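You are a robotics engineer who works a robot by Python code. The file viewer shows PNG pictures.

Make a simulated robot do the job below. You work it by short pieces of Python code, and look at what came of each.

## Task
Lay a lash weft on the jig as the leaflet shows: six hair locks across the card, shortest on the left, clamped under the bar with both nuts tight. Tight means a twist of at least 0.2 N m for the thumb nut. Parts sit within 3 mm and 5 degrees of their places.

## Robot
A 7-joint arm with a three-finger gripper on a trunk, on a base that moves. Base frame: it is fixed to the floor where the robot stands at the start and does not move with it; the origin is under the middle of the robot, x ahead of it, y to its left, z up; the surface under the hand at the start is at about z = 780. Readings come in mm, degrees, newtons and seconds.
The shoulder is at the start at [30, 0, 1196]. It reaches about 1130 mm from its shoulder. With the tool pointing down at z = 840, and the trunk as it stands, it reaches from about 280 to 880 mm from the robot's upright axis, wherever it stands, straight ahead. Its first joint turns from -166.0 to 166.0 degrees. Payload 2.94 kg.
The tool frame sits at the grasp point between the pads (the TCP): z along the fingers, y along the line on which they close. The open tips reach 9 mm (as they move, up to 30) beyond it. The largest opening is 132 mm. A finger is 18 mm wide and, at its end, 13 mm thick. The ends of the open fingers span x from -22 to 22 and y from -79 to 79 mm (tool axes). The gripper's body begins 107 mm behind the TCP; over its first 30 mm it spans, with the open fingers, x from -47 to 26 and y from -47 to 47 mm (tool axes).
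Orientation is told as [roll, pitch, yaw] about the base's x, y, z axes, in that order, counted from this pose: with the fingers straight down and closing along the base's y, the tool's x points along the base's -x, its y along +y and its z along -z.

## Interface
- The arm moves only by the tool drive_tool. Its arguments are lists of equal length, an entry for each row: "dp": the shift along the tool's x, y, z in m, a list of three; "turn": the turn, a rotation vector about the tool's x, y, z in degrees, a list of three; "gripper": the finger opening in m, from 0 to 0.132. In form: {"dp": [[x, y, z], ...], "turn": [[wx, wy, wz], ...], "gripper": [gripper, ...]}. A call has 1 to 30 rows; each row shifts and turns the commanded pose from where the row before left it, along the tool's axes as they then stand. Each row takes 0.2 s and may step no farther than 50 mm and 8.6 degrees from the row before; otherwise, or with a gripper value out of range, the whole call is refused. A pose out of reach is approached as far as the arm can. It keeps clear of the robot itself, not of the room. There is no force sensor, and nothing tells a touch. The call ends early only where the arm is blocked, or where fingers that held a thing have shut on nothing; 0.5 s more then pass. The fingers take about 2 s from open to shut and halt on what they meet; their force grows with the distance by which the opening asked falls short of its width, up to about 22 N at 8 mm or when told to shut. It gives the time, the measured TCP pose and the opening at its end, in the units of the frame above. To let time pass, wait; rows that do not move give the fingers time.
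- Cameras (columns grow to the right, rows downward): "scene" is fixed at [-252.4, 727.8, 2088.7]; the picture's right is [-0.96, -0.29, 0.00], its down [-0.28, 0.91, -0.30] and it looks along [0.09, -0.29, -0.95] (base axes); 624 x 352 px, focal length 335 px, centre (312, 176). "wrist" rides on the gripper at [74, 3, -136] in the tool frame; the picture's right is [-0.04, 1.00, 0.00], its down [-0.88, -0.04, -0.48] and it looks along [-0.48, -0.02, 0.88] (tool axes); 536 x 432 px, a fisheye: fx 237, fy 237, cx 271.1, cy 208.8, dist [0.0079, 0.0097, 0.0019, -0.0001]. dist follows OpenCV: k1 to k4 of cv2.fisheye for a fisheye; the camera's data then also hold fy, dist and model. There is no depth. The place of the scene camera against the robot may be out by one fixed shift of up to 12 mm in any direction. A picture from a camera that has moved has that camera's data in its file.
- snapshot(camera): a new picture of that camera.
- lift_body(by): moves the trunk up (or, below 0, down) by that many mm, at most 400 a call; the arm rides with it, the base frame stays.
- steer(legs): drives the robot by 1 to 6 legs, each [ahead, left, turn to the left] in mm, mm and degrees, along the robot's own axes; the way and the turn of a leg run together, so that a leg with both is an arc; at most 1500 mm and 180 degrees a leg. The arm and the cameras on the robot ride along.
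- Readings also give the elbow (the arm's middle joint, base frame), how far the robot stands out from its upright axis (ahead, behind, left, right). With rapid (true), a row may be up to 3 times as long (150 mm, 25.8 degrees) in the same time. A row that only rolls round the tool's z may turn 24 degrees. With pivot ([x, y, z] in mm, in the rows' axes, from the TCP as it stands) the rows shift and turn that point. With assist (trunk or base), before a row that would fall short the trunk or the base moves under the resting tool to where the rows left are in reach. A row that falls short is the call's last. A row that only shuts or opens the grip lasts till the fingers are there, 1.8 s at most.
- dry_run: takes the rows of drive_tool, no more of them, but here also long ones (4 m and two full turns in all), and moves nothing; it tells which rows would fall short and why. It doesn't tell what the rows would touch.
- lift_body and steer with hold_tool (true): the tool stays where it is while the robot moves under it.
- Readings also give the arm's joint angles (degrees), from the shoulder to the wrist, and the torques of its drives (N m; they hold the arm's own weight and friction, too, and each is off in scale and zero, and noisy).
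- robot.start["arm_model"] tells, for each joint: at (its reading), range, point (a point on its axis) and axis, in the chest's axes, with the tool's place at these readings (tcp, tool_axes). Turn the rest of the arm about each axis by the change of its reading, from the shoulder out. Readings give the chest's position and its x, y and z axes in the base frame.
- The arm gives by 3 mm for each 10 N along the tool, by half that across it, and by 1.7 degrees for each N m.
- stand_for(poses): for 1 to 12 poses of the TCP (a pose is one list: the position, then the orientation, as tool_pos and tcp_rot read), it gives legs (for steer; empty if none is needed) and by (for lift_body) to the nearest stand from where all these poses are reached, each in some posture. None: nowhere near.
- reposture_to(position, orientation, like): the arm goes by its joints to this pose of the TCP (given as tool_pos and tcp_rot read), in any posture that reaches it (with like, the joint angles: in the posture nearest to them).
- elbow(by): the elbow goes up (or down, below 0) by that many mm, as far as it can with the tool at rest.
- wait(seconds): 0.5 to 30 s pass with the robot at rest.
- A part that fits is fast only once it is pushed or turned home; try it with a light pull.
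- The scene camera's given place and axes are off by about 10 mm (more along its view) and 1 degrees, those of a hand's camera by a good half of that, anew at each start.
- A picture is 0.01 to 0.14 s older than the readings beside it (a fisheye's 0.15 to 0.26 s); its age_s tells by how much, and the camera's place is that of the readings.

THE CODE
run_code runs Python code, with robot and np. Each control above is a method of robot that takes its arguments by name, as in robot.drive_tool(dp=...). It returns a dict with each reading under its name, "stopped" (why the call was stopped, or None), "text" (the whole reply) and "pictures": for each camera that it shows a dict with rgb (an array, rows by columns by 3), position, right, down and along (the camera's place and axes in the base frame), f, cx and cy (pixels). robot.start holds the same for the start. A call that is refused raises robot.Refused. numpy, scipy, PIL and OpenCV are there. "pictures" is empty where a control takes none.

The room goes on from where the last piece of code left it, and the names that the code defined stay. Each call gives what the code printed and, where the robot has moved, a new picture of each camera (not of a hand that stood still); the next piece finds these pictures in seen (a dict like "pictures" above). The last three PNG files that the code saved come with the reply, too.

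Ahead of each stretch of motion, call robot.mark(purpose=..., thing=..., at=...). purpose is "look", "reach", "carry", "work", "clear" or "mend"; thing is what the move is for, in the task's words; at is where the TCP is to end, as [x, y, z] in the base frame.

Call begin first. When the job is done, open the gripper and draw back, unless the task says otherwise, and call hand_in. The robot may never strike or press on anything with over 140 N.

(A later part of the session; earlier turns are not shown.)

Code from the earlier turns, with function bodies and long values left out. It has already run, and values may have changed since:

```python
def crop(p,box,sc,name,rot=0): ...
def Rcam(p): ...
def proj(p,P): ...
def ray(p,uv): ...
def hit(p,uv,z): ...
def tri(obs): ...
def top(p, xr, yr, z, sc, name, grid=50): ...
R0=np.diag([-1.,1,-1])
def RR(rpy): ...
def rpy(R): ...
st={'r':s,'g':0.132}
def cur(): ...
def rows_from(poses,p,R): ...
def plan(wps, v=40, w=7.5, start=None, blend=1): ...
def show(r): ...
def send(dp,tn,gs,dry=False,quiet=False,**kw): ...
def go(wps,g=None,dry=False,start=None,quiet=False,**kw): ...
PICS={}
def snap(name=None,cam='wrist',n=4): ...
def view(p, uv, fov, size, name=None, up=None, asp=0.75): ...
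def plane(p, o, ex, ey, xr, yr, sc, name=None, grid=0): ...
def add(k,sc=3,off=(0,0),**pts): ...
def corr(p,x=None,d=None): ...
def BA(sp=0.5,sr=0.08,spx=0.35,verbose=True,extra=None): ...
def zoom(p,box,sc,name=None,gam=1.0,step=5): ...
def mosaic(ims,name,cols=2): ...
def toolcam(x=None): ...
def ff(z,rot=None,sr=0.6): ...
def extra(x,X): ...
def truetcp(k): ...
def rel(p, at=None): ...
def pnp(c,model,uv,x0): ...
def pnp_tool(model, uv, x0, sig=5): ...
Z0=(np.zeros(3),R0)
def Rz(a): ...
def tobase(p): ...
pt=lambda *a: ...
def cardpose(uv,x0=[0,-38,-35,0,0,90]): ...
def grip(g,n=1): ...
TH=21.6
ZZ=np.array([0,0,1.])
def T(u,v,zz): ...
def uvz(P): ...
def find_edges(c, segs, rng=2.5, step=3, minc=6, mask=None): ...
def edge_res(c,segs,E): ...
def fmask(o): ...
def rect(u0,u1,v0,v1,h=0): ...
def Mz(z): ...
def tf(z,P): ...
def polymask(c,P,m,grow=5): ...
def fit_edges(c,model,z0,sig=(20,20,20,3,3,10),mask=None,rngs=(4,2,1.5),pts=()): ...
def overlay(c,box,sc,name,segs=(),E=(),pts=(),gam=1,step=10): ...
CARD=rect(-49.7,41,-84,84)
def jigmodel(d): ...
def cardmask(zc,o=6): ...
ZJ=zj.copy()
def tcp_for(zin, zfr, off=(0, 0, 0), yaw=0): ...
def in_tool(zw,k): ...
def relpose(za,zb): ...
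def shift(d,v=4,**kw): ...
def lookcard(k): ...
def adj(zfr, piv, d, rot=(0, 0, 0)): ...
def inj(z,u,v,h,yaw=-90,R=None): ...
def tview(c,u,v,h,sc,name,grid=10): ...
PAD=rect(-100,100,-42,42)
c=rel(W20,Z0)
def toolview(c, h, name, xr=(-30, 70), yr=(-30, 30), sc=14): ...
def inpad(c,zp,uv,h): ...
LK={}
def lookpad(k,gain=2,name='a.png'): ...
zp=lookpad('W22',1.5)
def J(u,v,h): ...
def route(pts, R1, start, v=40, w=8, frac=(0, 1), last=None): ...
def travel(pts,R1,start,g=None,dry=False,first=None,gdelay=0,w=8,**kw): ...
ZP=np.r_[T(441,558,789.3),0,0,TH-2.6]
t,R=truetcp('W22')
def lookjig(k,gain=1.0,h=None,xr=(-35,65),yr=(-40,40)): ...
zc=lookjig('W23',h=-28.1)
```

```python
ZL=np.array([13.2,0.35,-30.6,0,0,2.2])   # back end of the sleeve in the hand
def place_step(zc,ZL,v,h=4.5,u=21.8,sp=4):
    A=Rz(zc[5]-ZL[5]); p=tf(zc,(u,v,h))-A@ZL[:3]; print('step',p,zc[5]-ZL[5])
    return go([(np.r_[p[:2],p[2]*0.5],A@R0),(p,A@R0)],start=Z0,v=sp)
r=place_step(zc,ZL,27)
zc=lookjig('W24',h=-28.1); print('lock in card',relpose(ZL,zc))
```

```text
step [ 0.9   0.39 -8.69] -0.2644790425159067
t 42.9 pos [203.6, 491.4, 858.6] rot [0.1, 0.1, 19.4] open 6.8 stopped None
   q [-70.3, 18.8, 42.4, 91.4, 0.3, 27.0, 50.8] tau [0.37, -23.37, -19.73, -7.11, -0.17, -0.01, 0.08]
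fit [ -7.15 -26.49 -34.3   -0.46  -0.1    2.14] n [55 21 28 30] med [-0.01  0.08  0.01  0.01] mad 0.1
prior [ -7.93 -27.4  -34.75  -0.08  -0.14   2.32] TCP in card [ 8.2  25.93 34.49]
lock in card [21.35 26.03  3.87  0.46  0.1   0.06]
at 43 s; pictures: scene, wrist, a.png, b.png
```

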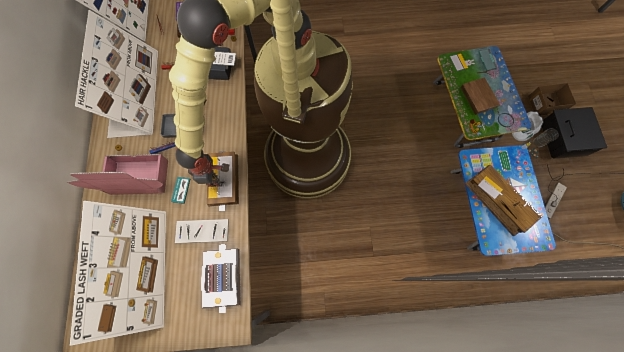

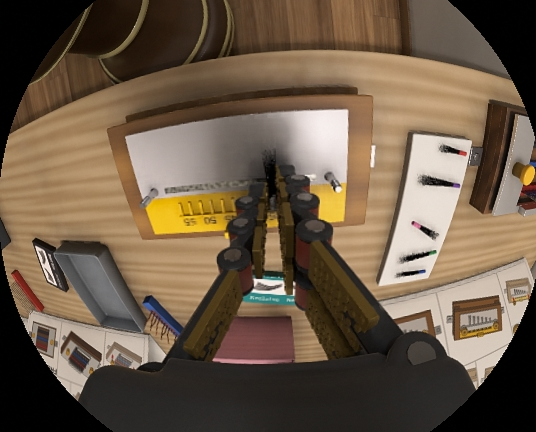

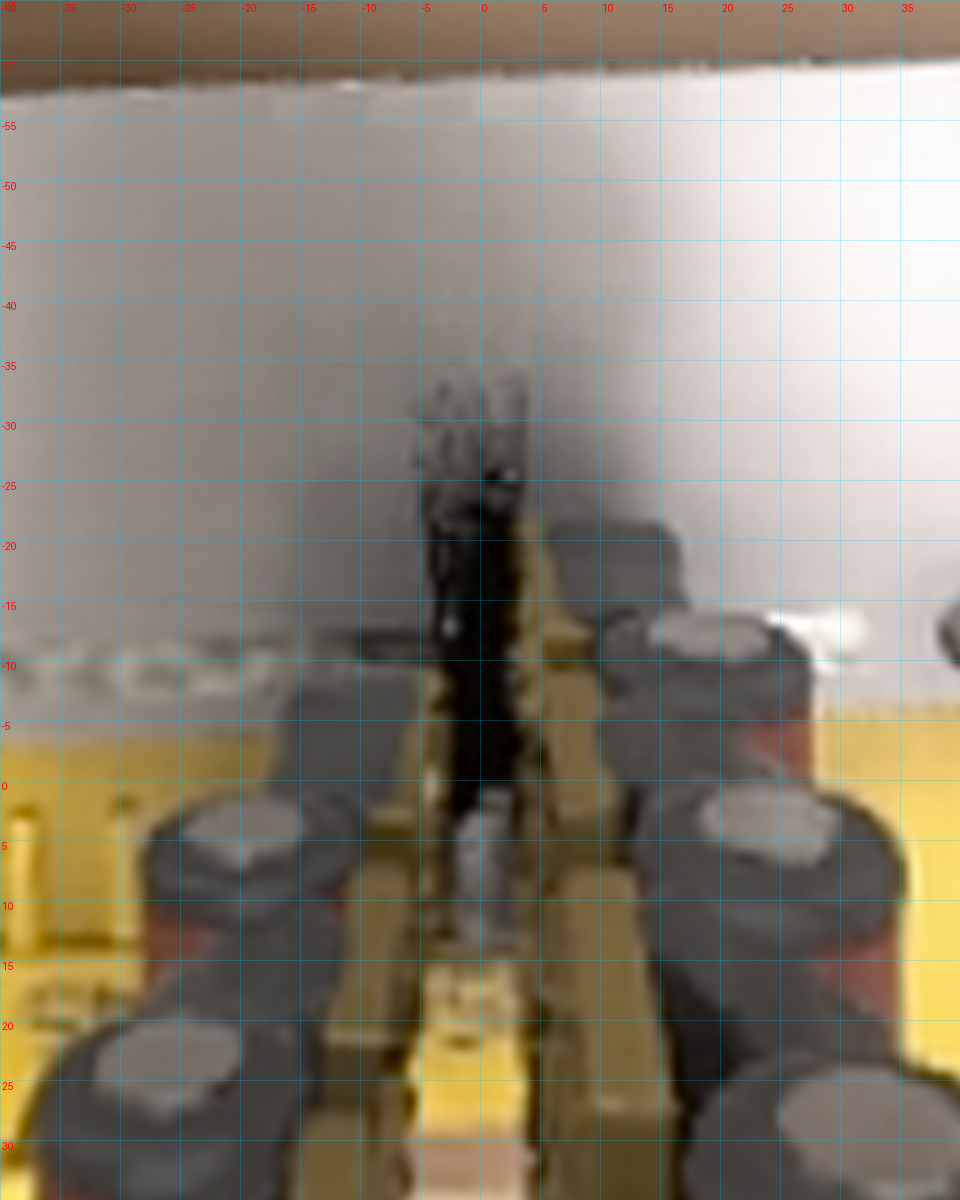

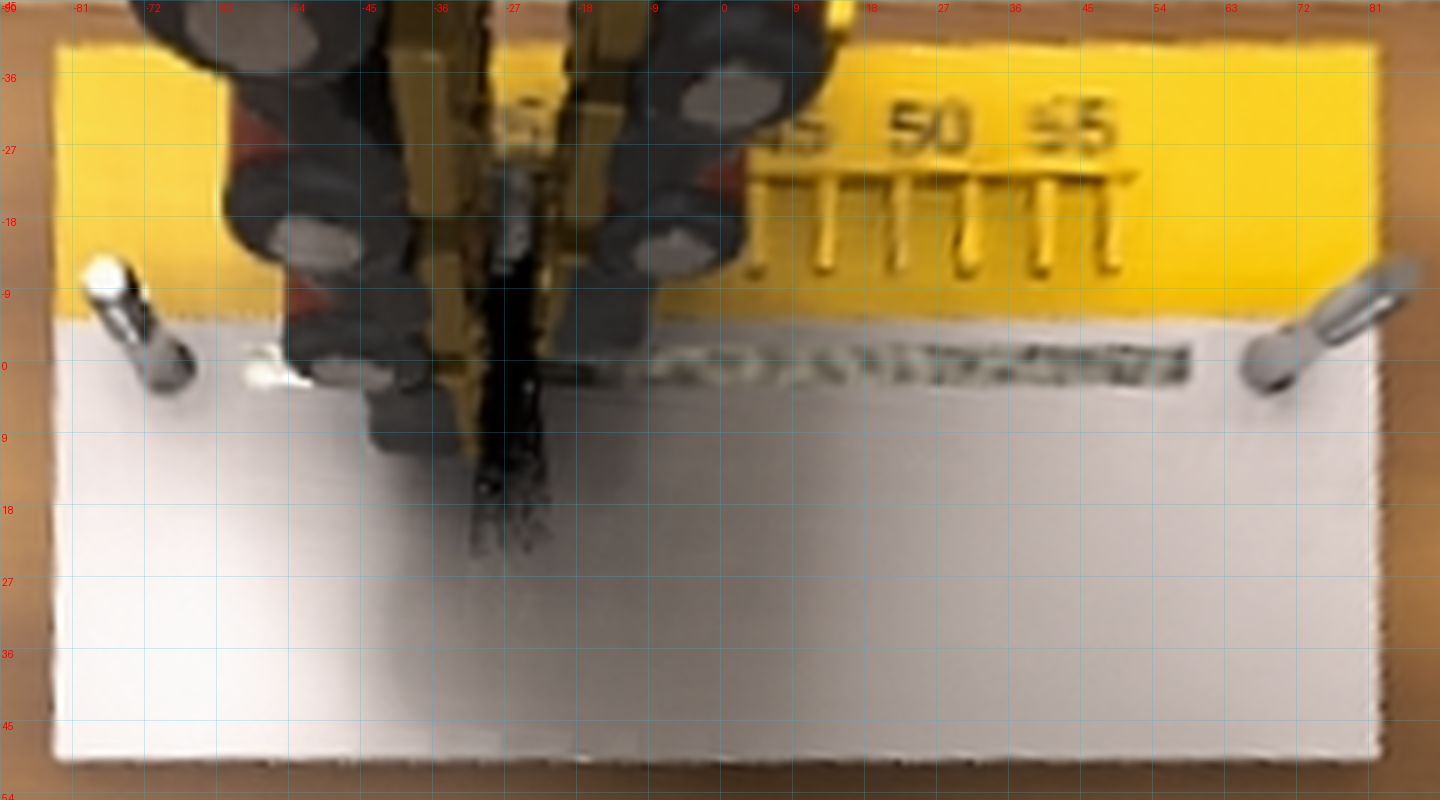

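```python
def fine(zc,ZL,v,k,h=4.5,u=21.7,tolv=0.55):
    for i in range(3):
        e=relpose(ZL,zc); print('lock in card',e)
        if abs(e[1]-v)<tolv and abs(e[0]-u)<0.9 and e[2]<h+1.2 and abs(e[5])<1.5: return zc,True
        if i==2: break
        A=Rz(zc[5]-ZL[5]); p=tf(zc,(u,v,h))-A@ZL[:3]
        dp,tn=rows_from([(p,A@R0)],*Z0); send(dp,tn,[st['g']]); zc=lookjig(k,h=-28.1)
    return zc,False
zc,ok=fine(zc,ZL,27,'W25')
if ok:
    robot.mark(purpose='clear',thing='hair lock (white, 35)',at=tobase([0,0,14]))
    r=grip(11); zc=lookjig('W26',h=zc[2]+2.5)
```

```text
lock in card [21.35 26.03  3.87  0.46  0.1   0.06]
t 43.3 pos [205.1, 491.6, 860.2] rot [0.1, 0.1, 19.4] open 6.8 stopped None
   q [-70.4, 18.8, 42.4, 91.4, 0.3, 27.1, 50.8] tau [-0.13, -22.74, -20.11, -7.12, -0.25, 0.1, 0.14]
fit [ -7.13 -27.07 -33.46  -0.32  -0.05   2.13] n [56 21 29 30] med [ 0.    0.11 -0.08  0.04] mad 0.11
prior [ -7.45 -28.96 -34.2   -0.19  -0.12   2.35] TCP in card [ 8.16 26.6  33.6 ]
lock in card [21.34 26.63  2.99  0.32  0.05  0.07]
t 44.1 pos [205.3, 491.5, 860.4] rot [0.2, 0.2, 18.8] open 10.6 stopped None
   q [-70.3, 18.8, 42.3, 91.4, 0.4, 27.2, 51.2] tau [0.39, -23.3, -19.95, -7.04, -0.25, 0.0, 0.12]
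fit [ -7.17 -27.51 -33.94  -0.27  -0.19   2.63] n [56 21 29 29] med [-0.01  0.09 -0.1   0.1 ] mad 0.11
prior [ -7.46 -27.27 -34.85  -0.06  -0.24   2.82] TCP in card [ 8.53 26.99 34.04]
at 44 s; pictures: scene, wrist, a.png, b.png
```

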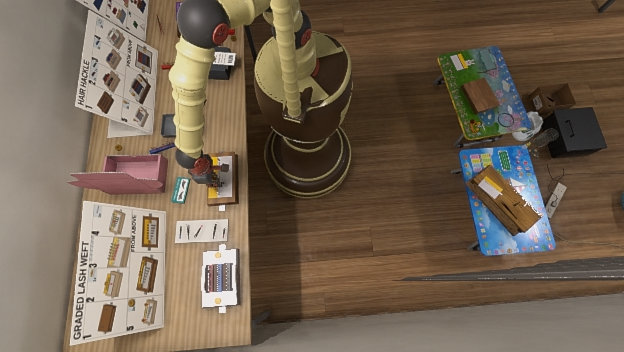

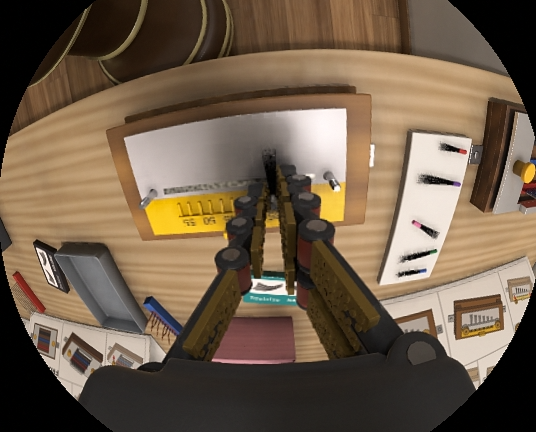

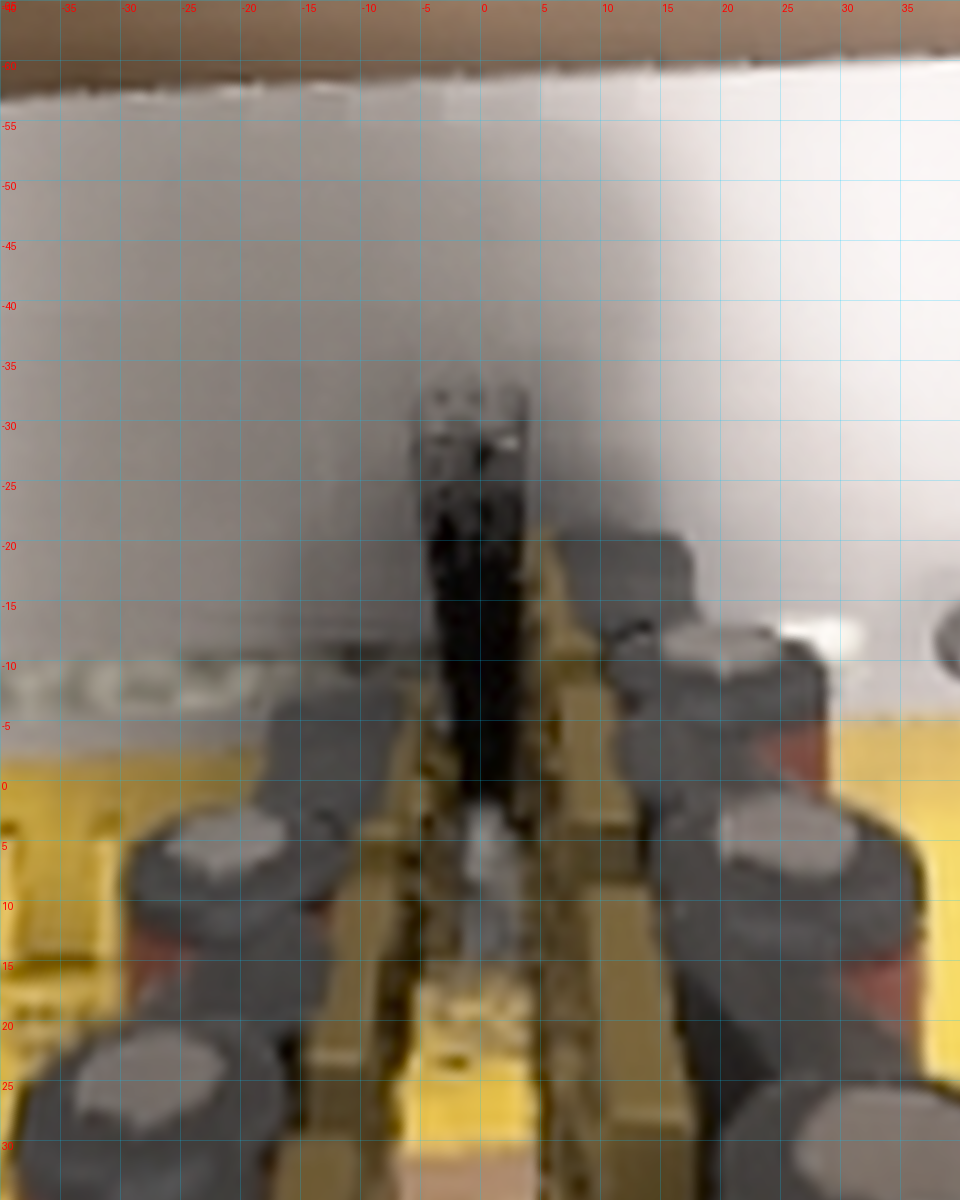

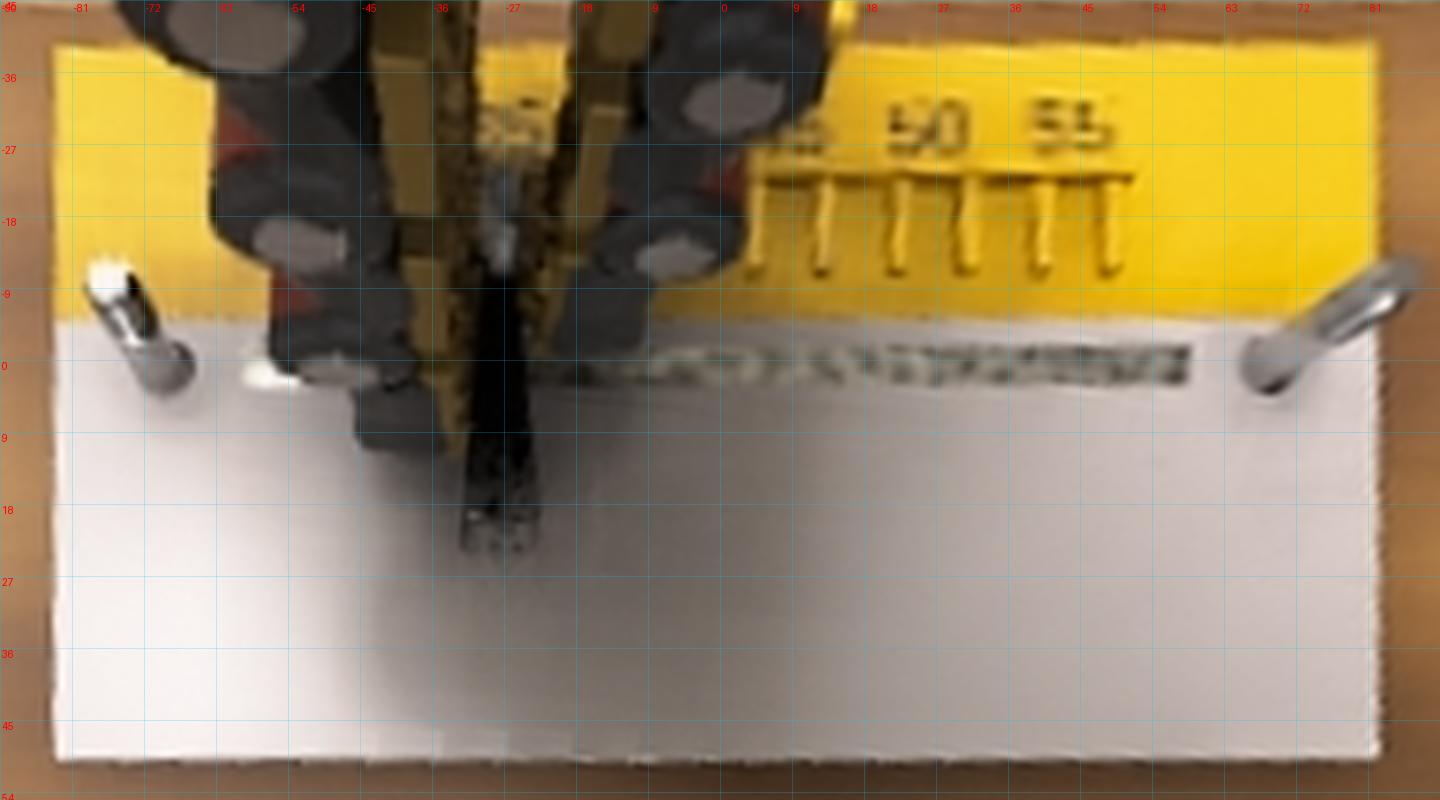

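```python
def rise(k,h=30):
    go([((0,0,8),R0,6),((0,0,h),R0,16)],start=Z0)
    return lookjig(k)
zc=rise('W27',40)
plane(rel(PICS['W27'],Z0),tf(zc,(0,0,2.5)),-Mz(zc)[:,1],-Mz(zc)[:,0],(-60,0),(-40,30),16,'a.png',4.5)
```

```text
t 45.5 pos [203.6, 490.3, 899.6] rot [0.2, 0.1, 18.8] open 10.6 stopped None
   q [-70.4, 15.0, 40.6, 93.3, 0.3, 30.9, 51.3] tau [0.59, -23.12, -20.64, -7.55, -0.24, 0.09, 0.08]
fit [ -6.93 -27.96 -72.99  -0.47  -0.11   2.63] n [55 21 29 30] med [-0.    0.1  -0.08  0.  ] mad 0.1
prior [ -6.66 -28.5  -76.32  -0.08  -0.17   2.84] TCP in card [ 8.35 27.01 73.2 ]
at 46 s; pictures: scene, wrist, b.png, a.png
```

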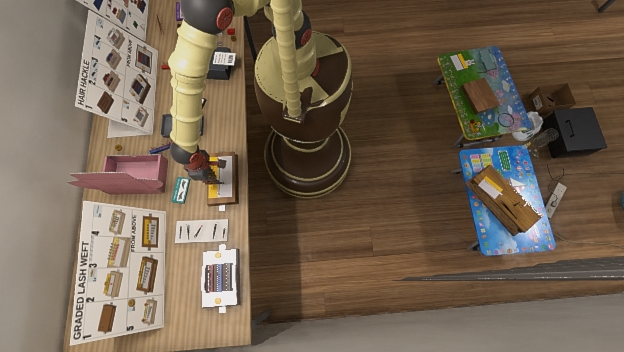

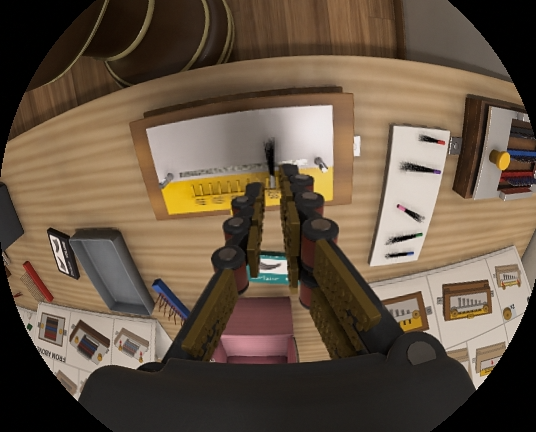

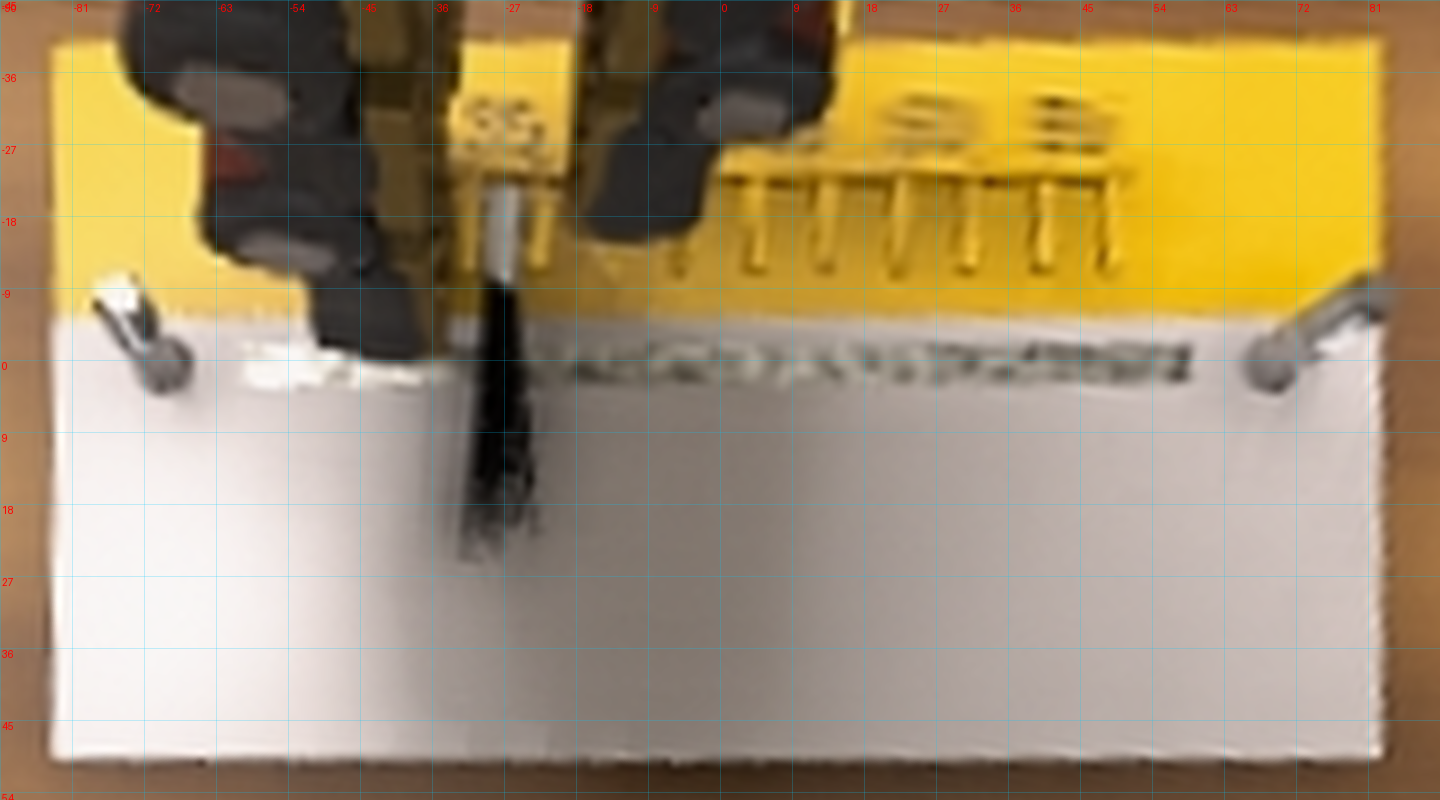

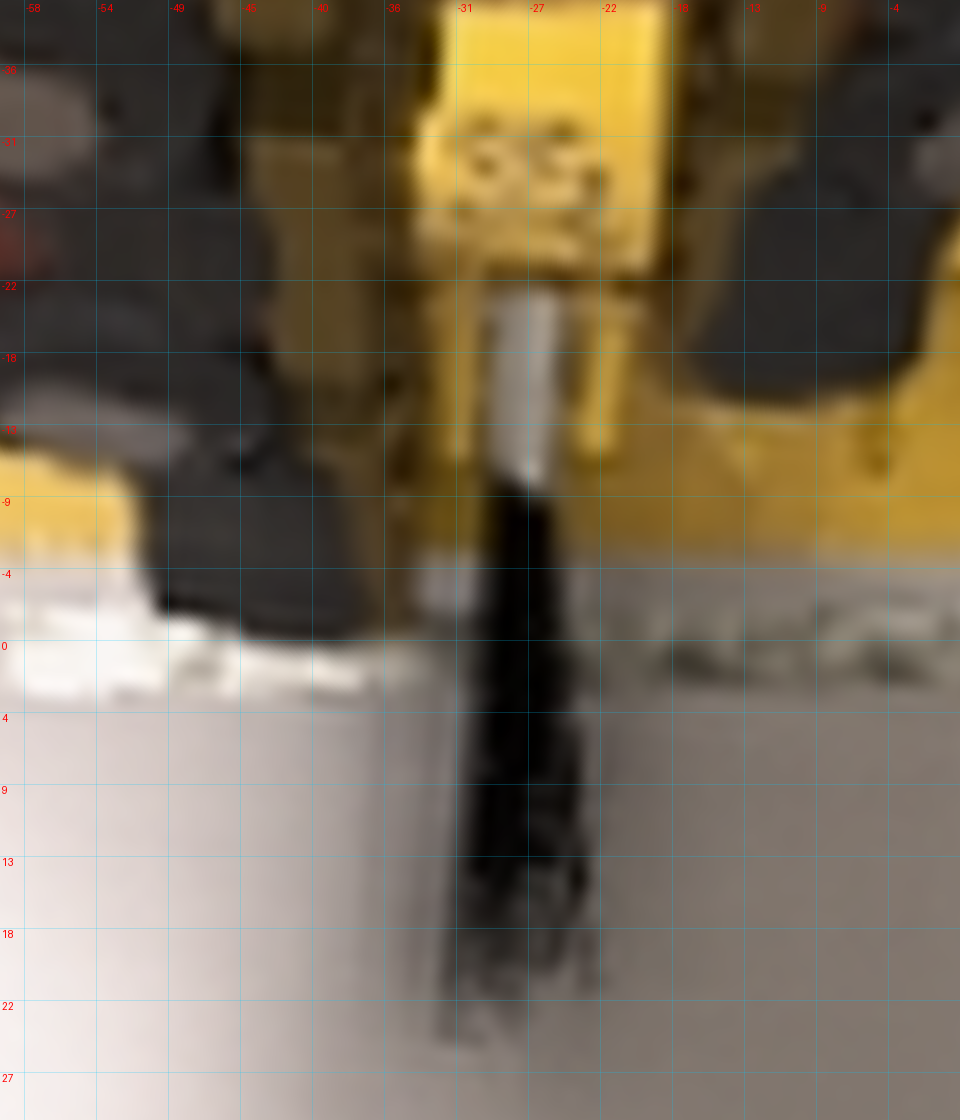

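```python
LK['pink']=(np.array([5.2,-9.3]),61.5)
LK['red']=(np.array([-86.4,19.2]),-95.6);LK['purple']=(np.array([-48.3,21.5]),-96.8);LK['green']=(np.array([48.4,18.8]),-84.2);LK['blue']=(np.array([80.8,13.6]),-90.6)
def grasp_pose(zp,n,cfg,back,h):
    # back: distance from the TCP to the sleeve's back end
    Jp,th=LK[n]; d=np.array([np.cos(np.radians(th)),np.sin(np.radians(th))]); P=tf(zp,np.r_[Jp+d*(back-12),h])
    yaw=zp[5]+th+(180-1 if cfg=='A' else 1)
    return P,yaw
NAMES=dict(red='hair lock (red, 30)',blue='hair lock (blue, 40)',pink='hair lock (pink, 45)',green='hair lock (green, 50)',purple='hair lock (purple, 55)')
def to_lock(n,cfg,back,kprev,g=14):
    P,yaw=grasp_pose(ZP,n,cfg,back,31); t,R=truetcp(kprev)
    robot.mark(purpose='reach',thing=NAMES[n],at=P.round(1).tolist())
    a=t+(P-t)*0.45;a[2]=898; b=t+(P-t)*0.93;b[2]=865
    travel([a,b,P+ZZ*17],[0,0,yaw],(t,R),g=g,frac=(0,0.9),last=14)
    return lookpad('P1'+n,1.2)
zp=to_lock('red','B',6.5,'W27'); print(grasp_pose(zp,'red','B',6.5,31))
```

```text
time: 50.4
tool_pos: [117.3, 673.7, 841.8]
tcp_rot: [-0.1, -0.1, -74.6]
opening: 14.0
joint angles: [-82.6, 40.1, 31.6, 66.9, -0.1, 41.2, 157.2]
joint torques: [0.37, -32.13, -22.8, -9.29, -0.19, -0.08, 0.09]
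elbow: [76.2, 366.7, 1398.3]
joints allow a turn about the tool's z of: [10.0, -330.0]
trunk travel left (down, up): [-260.0, 280.0]
robot x, y, heading: [-0.8, -3.2, 0.1]
stands out: [270.0, 270.0, 769.0, 270.0]
chest position: [2.5, 7.8, 1195.0]
chest axes: [[1.0, 0.0, -0.0013], [0.0, 1.0, -0.0066], [0.0013, 0.0066, 1.0]]
stopped in row 16: the arm was blocked; the commanded pose is now the measured one
t 50.4 pos [117.3, 673.7, 841.8] rot [-0.1, -0.1, -74.6] open 14.0 stopped stopped in row 16: the arm was blocked; the commanded pose is now the measured one
   q [-82.6, 40.1, 31.6, 66.9, -0.1, 41.2, 157.2] tau [0.37, -32.13, -22.8, -9.29, -0.19, -0.08, 0.09]
fit [ 17.74  85.16 -53.79   0.15   0.27  93.54] n [ 5 28 39 66] med [ 0.11 -0.08  0.09 -0.01] mad 0.1
prior [ 16.21  85.37 -53.04   0.26  -0.15  93.51]
(array([ -1.51,  -1.91, -22.31]), np.float64(-1.059333998942833))
at 50 s; pictures: scene, wrist, a.png
```

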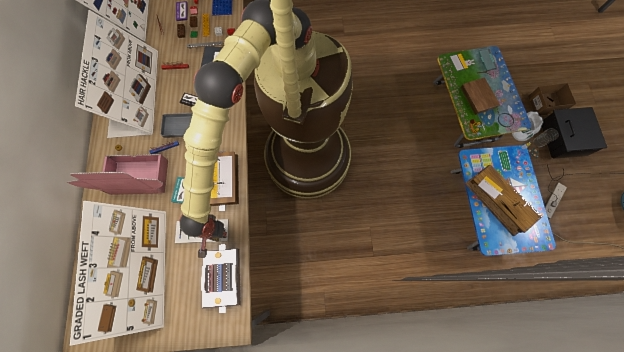

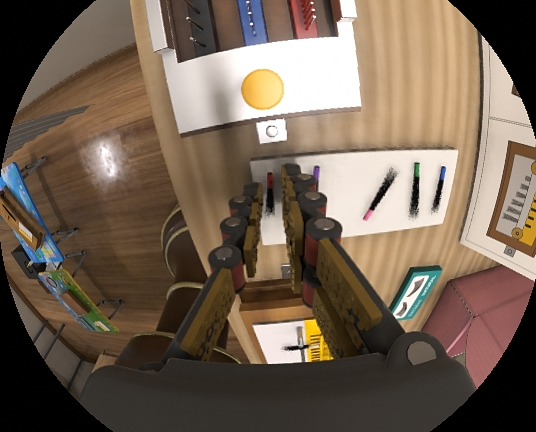

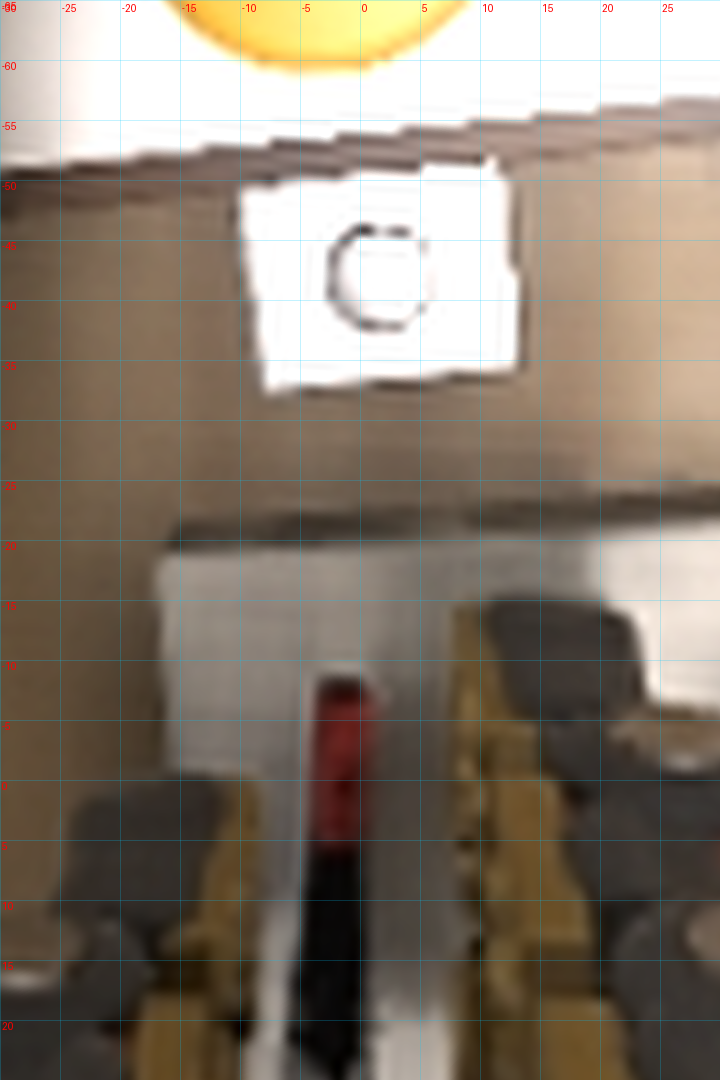

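```python
S=snap('S28','scene'); zoom(S,(140,0,370,320),4,'a.png',step=20)
W=PICS['P1red']; crop(W,(0,0,536,432),3,'b.png')
P,yaw=grasp_pose(zp,'red','B',6.5,31)
r=go([(P,Rz(yaw)@R0)],start=Z0,v=8,dry=True)
for h in (800,900,1000,1100): print(h,hit(S,(291,113),h),hit(S,(303,68),h))
t,R=truetcp('W27');P,yaw=grasp_pose(ZP,'red','B',6.5,31);a=t+(P-t)*0.45;a[2]=898; b=t+(P-t)*0.93;b[2]=865
y0=st['yaw'];st['yaw']=19
for i,(q,Q) in enumerate(plan(route([a,b,P+ZZ*17],[0,0,yaw],(t,R),frac=(0,0.9),last=14),start=(t,R),w=8,blend=2)): print(i+1,q,rpy(Q))
st['yaw']=y0
print(tri([(corr('P1red'),(262.5,89)),(corr('W20'),(154.5,57))]))
```

```text
every row is in reach
800 [ 35.03  90.13 800.  ] [  52.97 -140.73  800.  ]
900 [ 12.73 139.61 900.  ] [ 29.27 -73.33 900.  ]
1000 [  -9.57  189.09 1000.  ] [   5.58   -5.94 1000.  ]
1100 [ -31.88  238.57 1100.  ] [ -18.12   61.46 1100.  ]
1 [202.31 495.72 901.98] [ 0.06  0.17 16.69]
2 [197.11 506.53 901.44] [ 0.06  0.16 11.15]
3 [189.85 521.64 900.68] [0.05 0.15 3.42]
4 [182.56 536.8  899.91] [ 0.04  0.13 -4.35]
5 [175.27 551.97 899.15] [  0.04   0.12 -12.11]
6 [168.01 567.08 898.03] [  0.04   0.1  -19.88]
7 [160.9  581.86 894.99] [  0.03   0.09 -27.64]
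8 [153.95 596.32 890.03] [  0.02   0.08 -35.41]
9 [147.03 610.72 884.68] [  0.01   0.06 -43.17]
10 [140.12 625.11 879.32] [  0.01   0.05 -50.94]
11 [133.2  639.51 873.96] [  0.     0.03 -58.7 ]
12 [126.45 653.53 868.33] [  0.     0.02 -66.21]
13 [121.31 664.24 860.15] [  0.     0.01 -71.43]
14 [118.04 671.05 849.05] [  0.     0.   -73.95]
15 [116.11 675.07 840.44] [  0.     0.   -75.16]
16 [115.4  676.53 837.3 ] [  0.    0.  -75.6]
(array([ 96.99, 745.18, 843.28]), [array([ 0.2, -0.4]), array([-0.1,  0.4])])
at 50 s; pictures: scene, wrist, a.png, b.png
```

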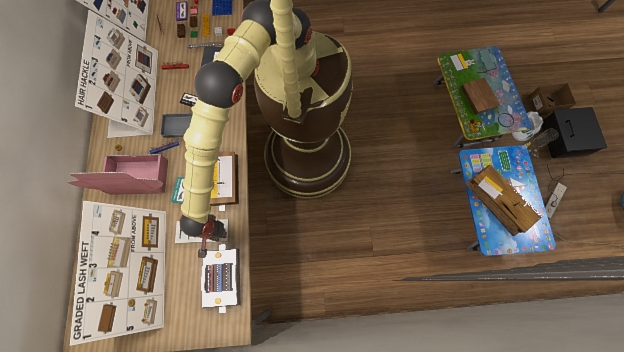

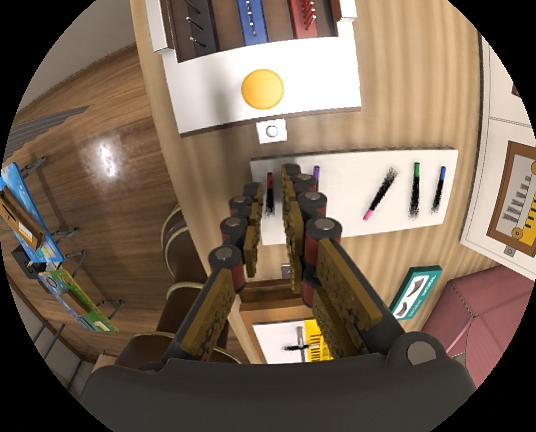

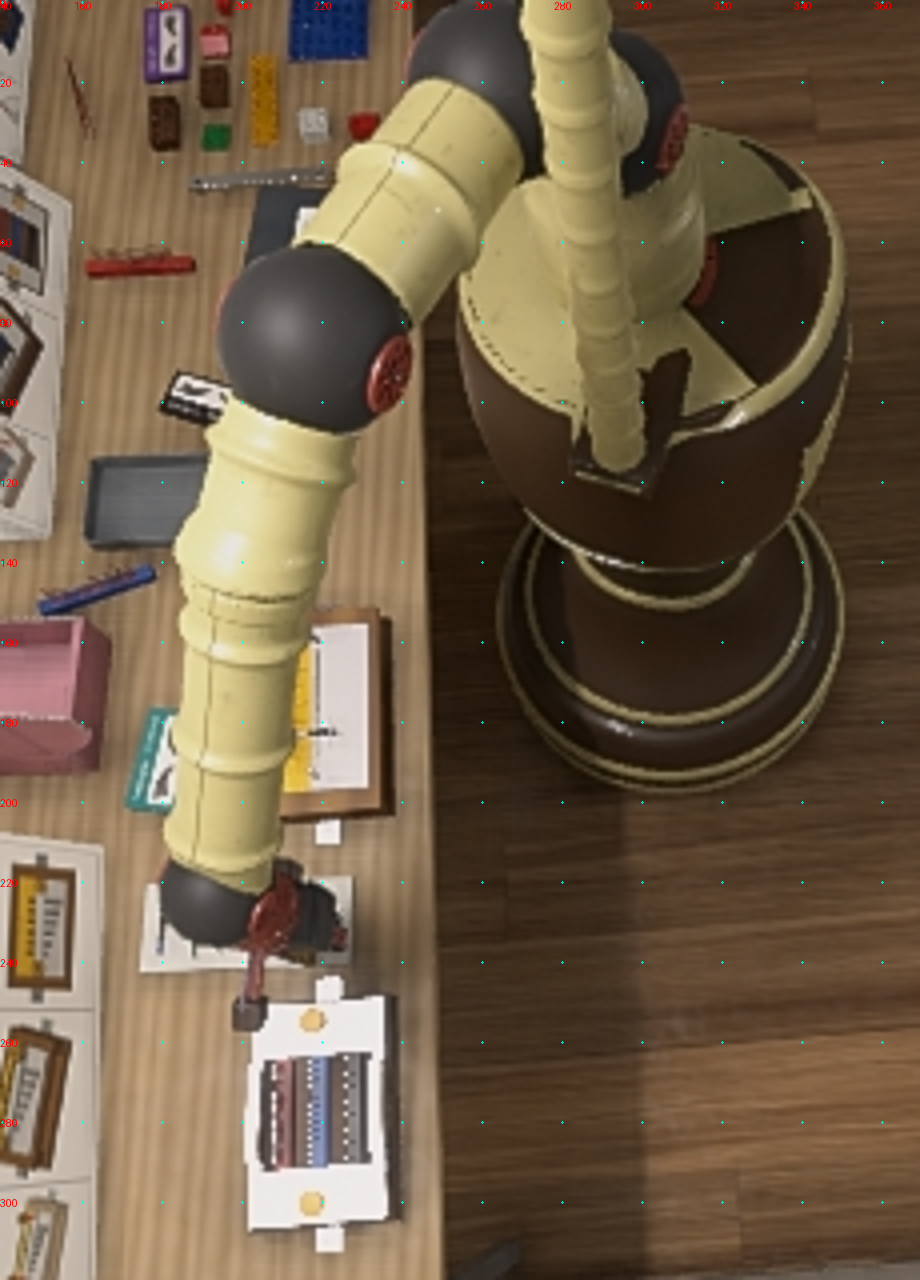

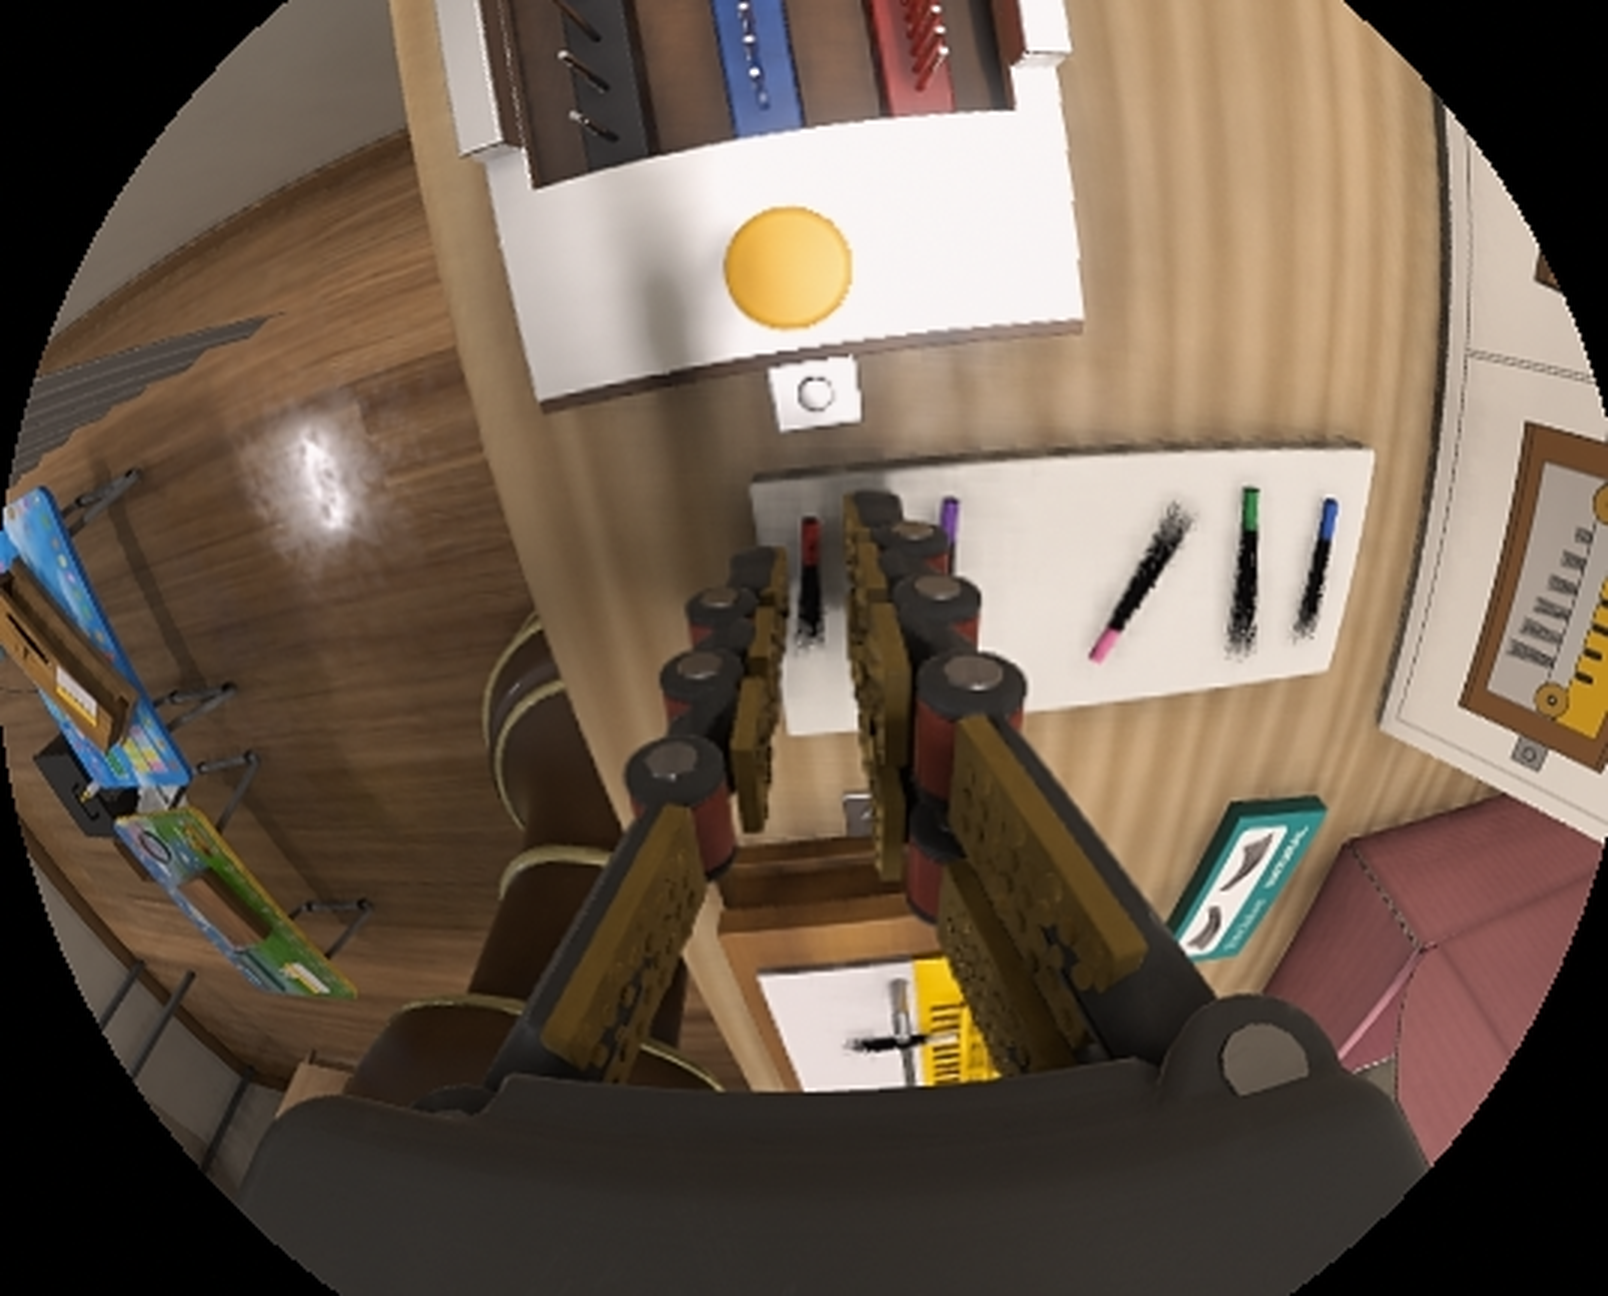

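```python
robot.mark(purpose='mend',thing=NAMES['red'],at=tobase([0,0,0]))
r=robot.steer(legs=[[0,0,20]],hold_tool=True); st['r']=r; print(r['text'])
zp=lookpad('P1red',1.2); print(grasp_pose(zp,'red','B',6.5,31))
```

```text
time: 53.7
tool_pos: [114.1, 673.1, 841.9]
tcp_rot: [0.2, -0.2, -74.4]
opening: 14.0
joint angles: [-62.5, 38.6, 32.5, 68.8, -0.4, 39.9, 157.3]
joint torques: [0.81, -31.07, -22.92, -9.62, -0.34, 0.08, 0.17]
elbow: [72.7, 372.4, 1402.0]
trunk travel left (down, up): [-260.0, 280.0]
robot x, y, heading: [-3.6, 0.6, 19.9]
stands out: [400.0, 285.0, 690.0, 270.0]
chest position: [0.2, 7.0, 1195.0]
chest axes: [[0.939, 0.344, -0.0029], [-0.344, 0.9389, -0.0059], [0.0007, 0.0066, 1.0]]
fit [ 19.2   85.85 -53.15   0.13   0.34  93.21] n [ 4 27 38 66] med [ 0.15 -0.    0.05 -0.  ] mad 0.1
prior [ 16.25  87.56 -52.31   0.15   0.12  93.46]
(array([ -0.56,  -1.08, -21.59]), np.float64(-1.3852837308386086))
at 54 s; pictures: scene, wrist, a.png
```

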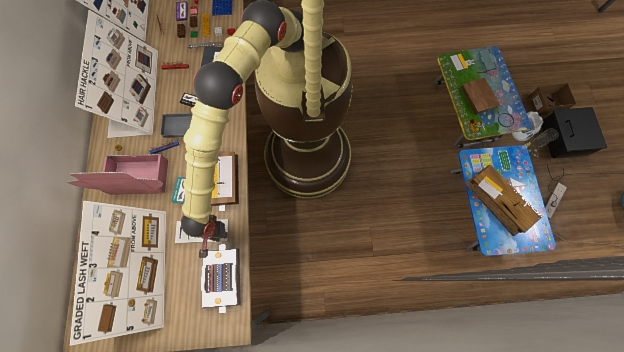

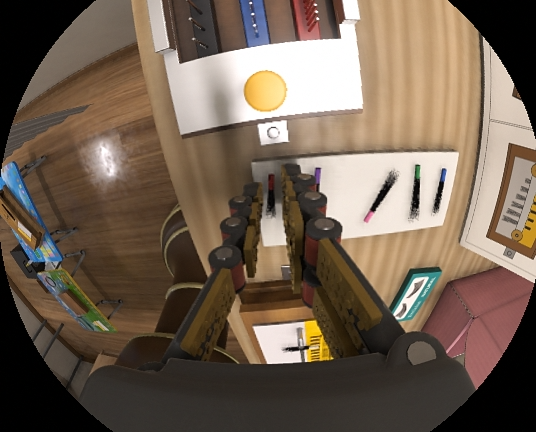

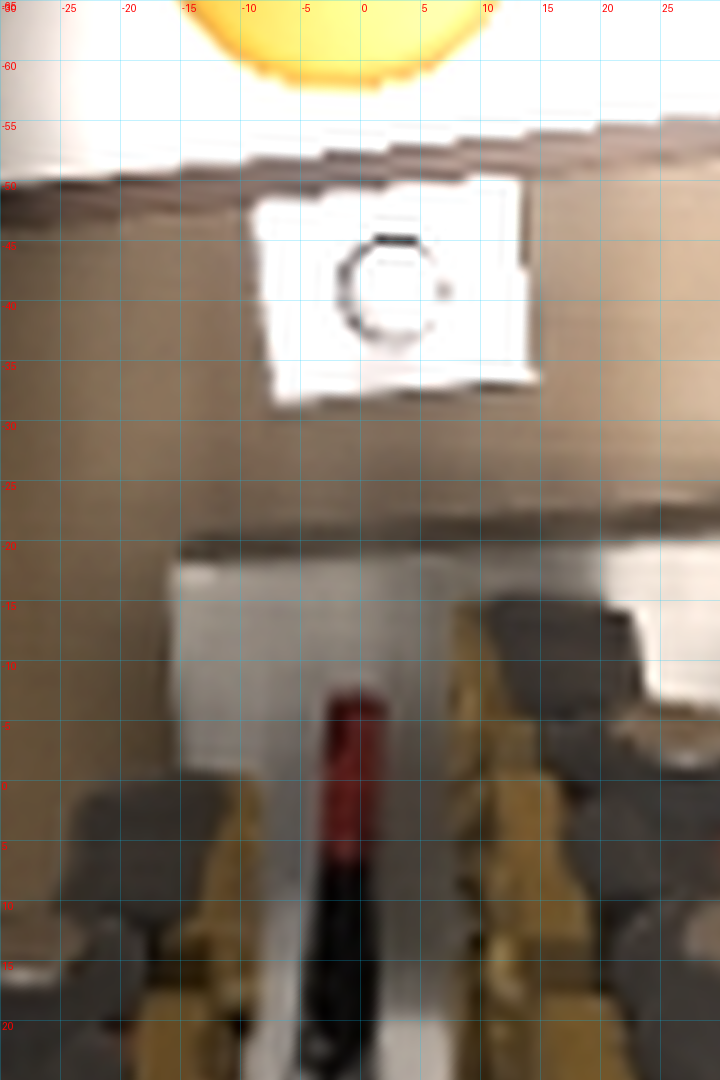

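```python
def pick(zp,n,cfg,back,dy=0):
    P,yaw=grasp_pose(zp,n,cfg,back,31.1); P=P+[0,dy,0]; print('step',P,yaw)
    robot.mark(purpose='reach',thing=NAMES[n],at=tobase(P))
    Q=Rz(yaw)@R0
    r=go([(P+[0,0,5],Q,11),(P,Q,3)],start=Z0)
    if r['stopped']: return None
    zp=lookpad('P2'+n,1.5); P,yaw=grasp_pose(zp,n,cfg,back,31.1); P=P+[0,dy,0]; print('left',P,(yaw+180)%360-180)
    if np.abs(P[:2]).max()>2.5 or abs(P[2])>2: return None
    if P[2]<-0.6 or abs(P[0])>1.3:
        dp,tn=rows_from([(P,R0),(P,R0)],*Z0); send(dp,tn,[st['g'],0])
    else: grip(0)
    zp=lookpad('P3'+n,1.5); print('TCP over pad',(Mz(zp).T@-zp[:3])[2])
    return zp
zp=pick(zp,'red','B',6.5,0.3)
```

```text
step [ -0.56  -0.78 -21.49] -1.3852837308386086
t 54.9 pos [114.5, 673.4, 819.5] rot [0.0, -0.2, -75.9] open 14.0 stopped None
   q [-62.5, 40.5, 32.9, 67.9, 0.0, 38.4, 158.5] tau [-0.07, -32.05, -22.58, -9.17, -0.31, -0.13, 0.14]
fit [ 16.83  88.26 -32.87   0.05   0.32  94.83] n [ 5 28 39 57] med [ 0.03 -0.01  0.   -0.  ] mad 0.09
prior [ 14.85  88.57 -30.33   0.01   0.01  94.89]
left [-0.51  1.1  -1.26] 0.23045265113367464
t 56.0 pos [114.7, 675.1, 819.6] rot [0.1, -0.2, -75.9] open 5.7 stopped None
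   q [-62.5, 40.8, 32.8, 67.6, -0.2, 38.4, 158.6] tau [-0.06, -30.4, -21.34, -8.59, -0.42, -0.19, 0.18]
fit [ 17.39  88.98 -30.65   0.03   0.51  94.64] n [ 1 28 38 57] med [ 0.17 -0.01  0.   -0.  ] mad 0.09
prior [ 15.5   86.81 -31.21   0.02  -0.01  94.89]
TCP over pad 29.860520789138256
at 56 s; pictures: scene, wrist, a.png
```

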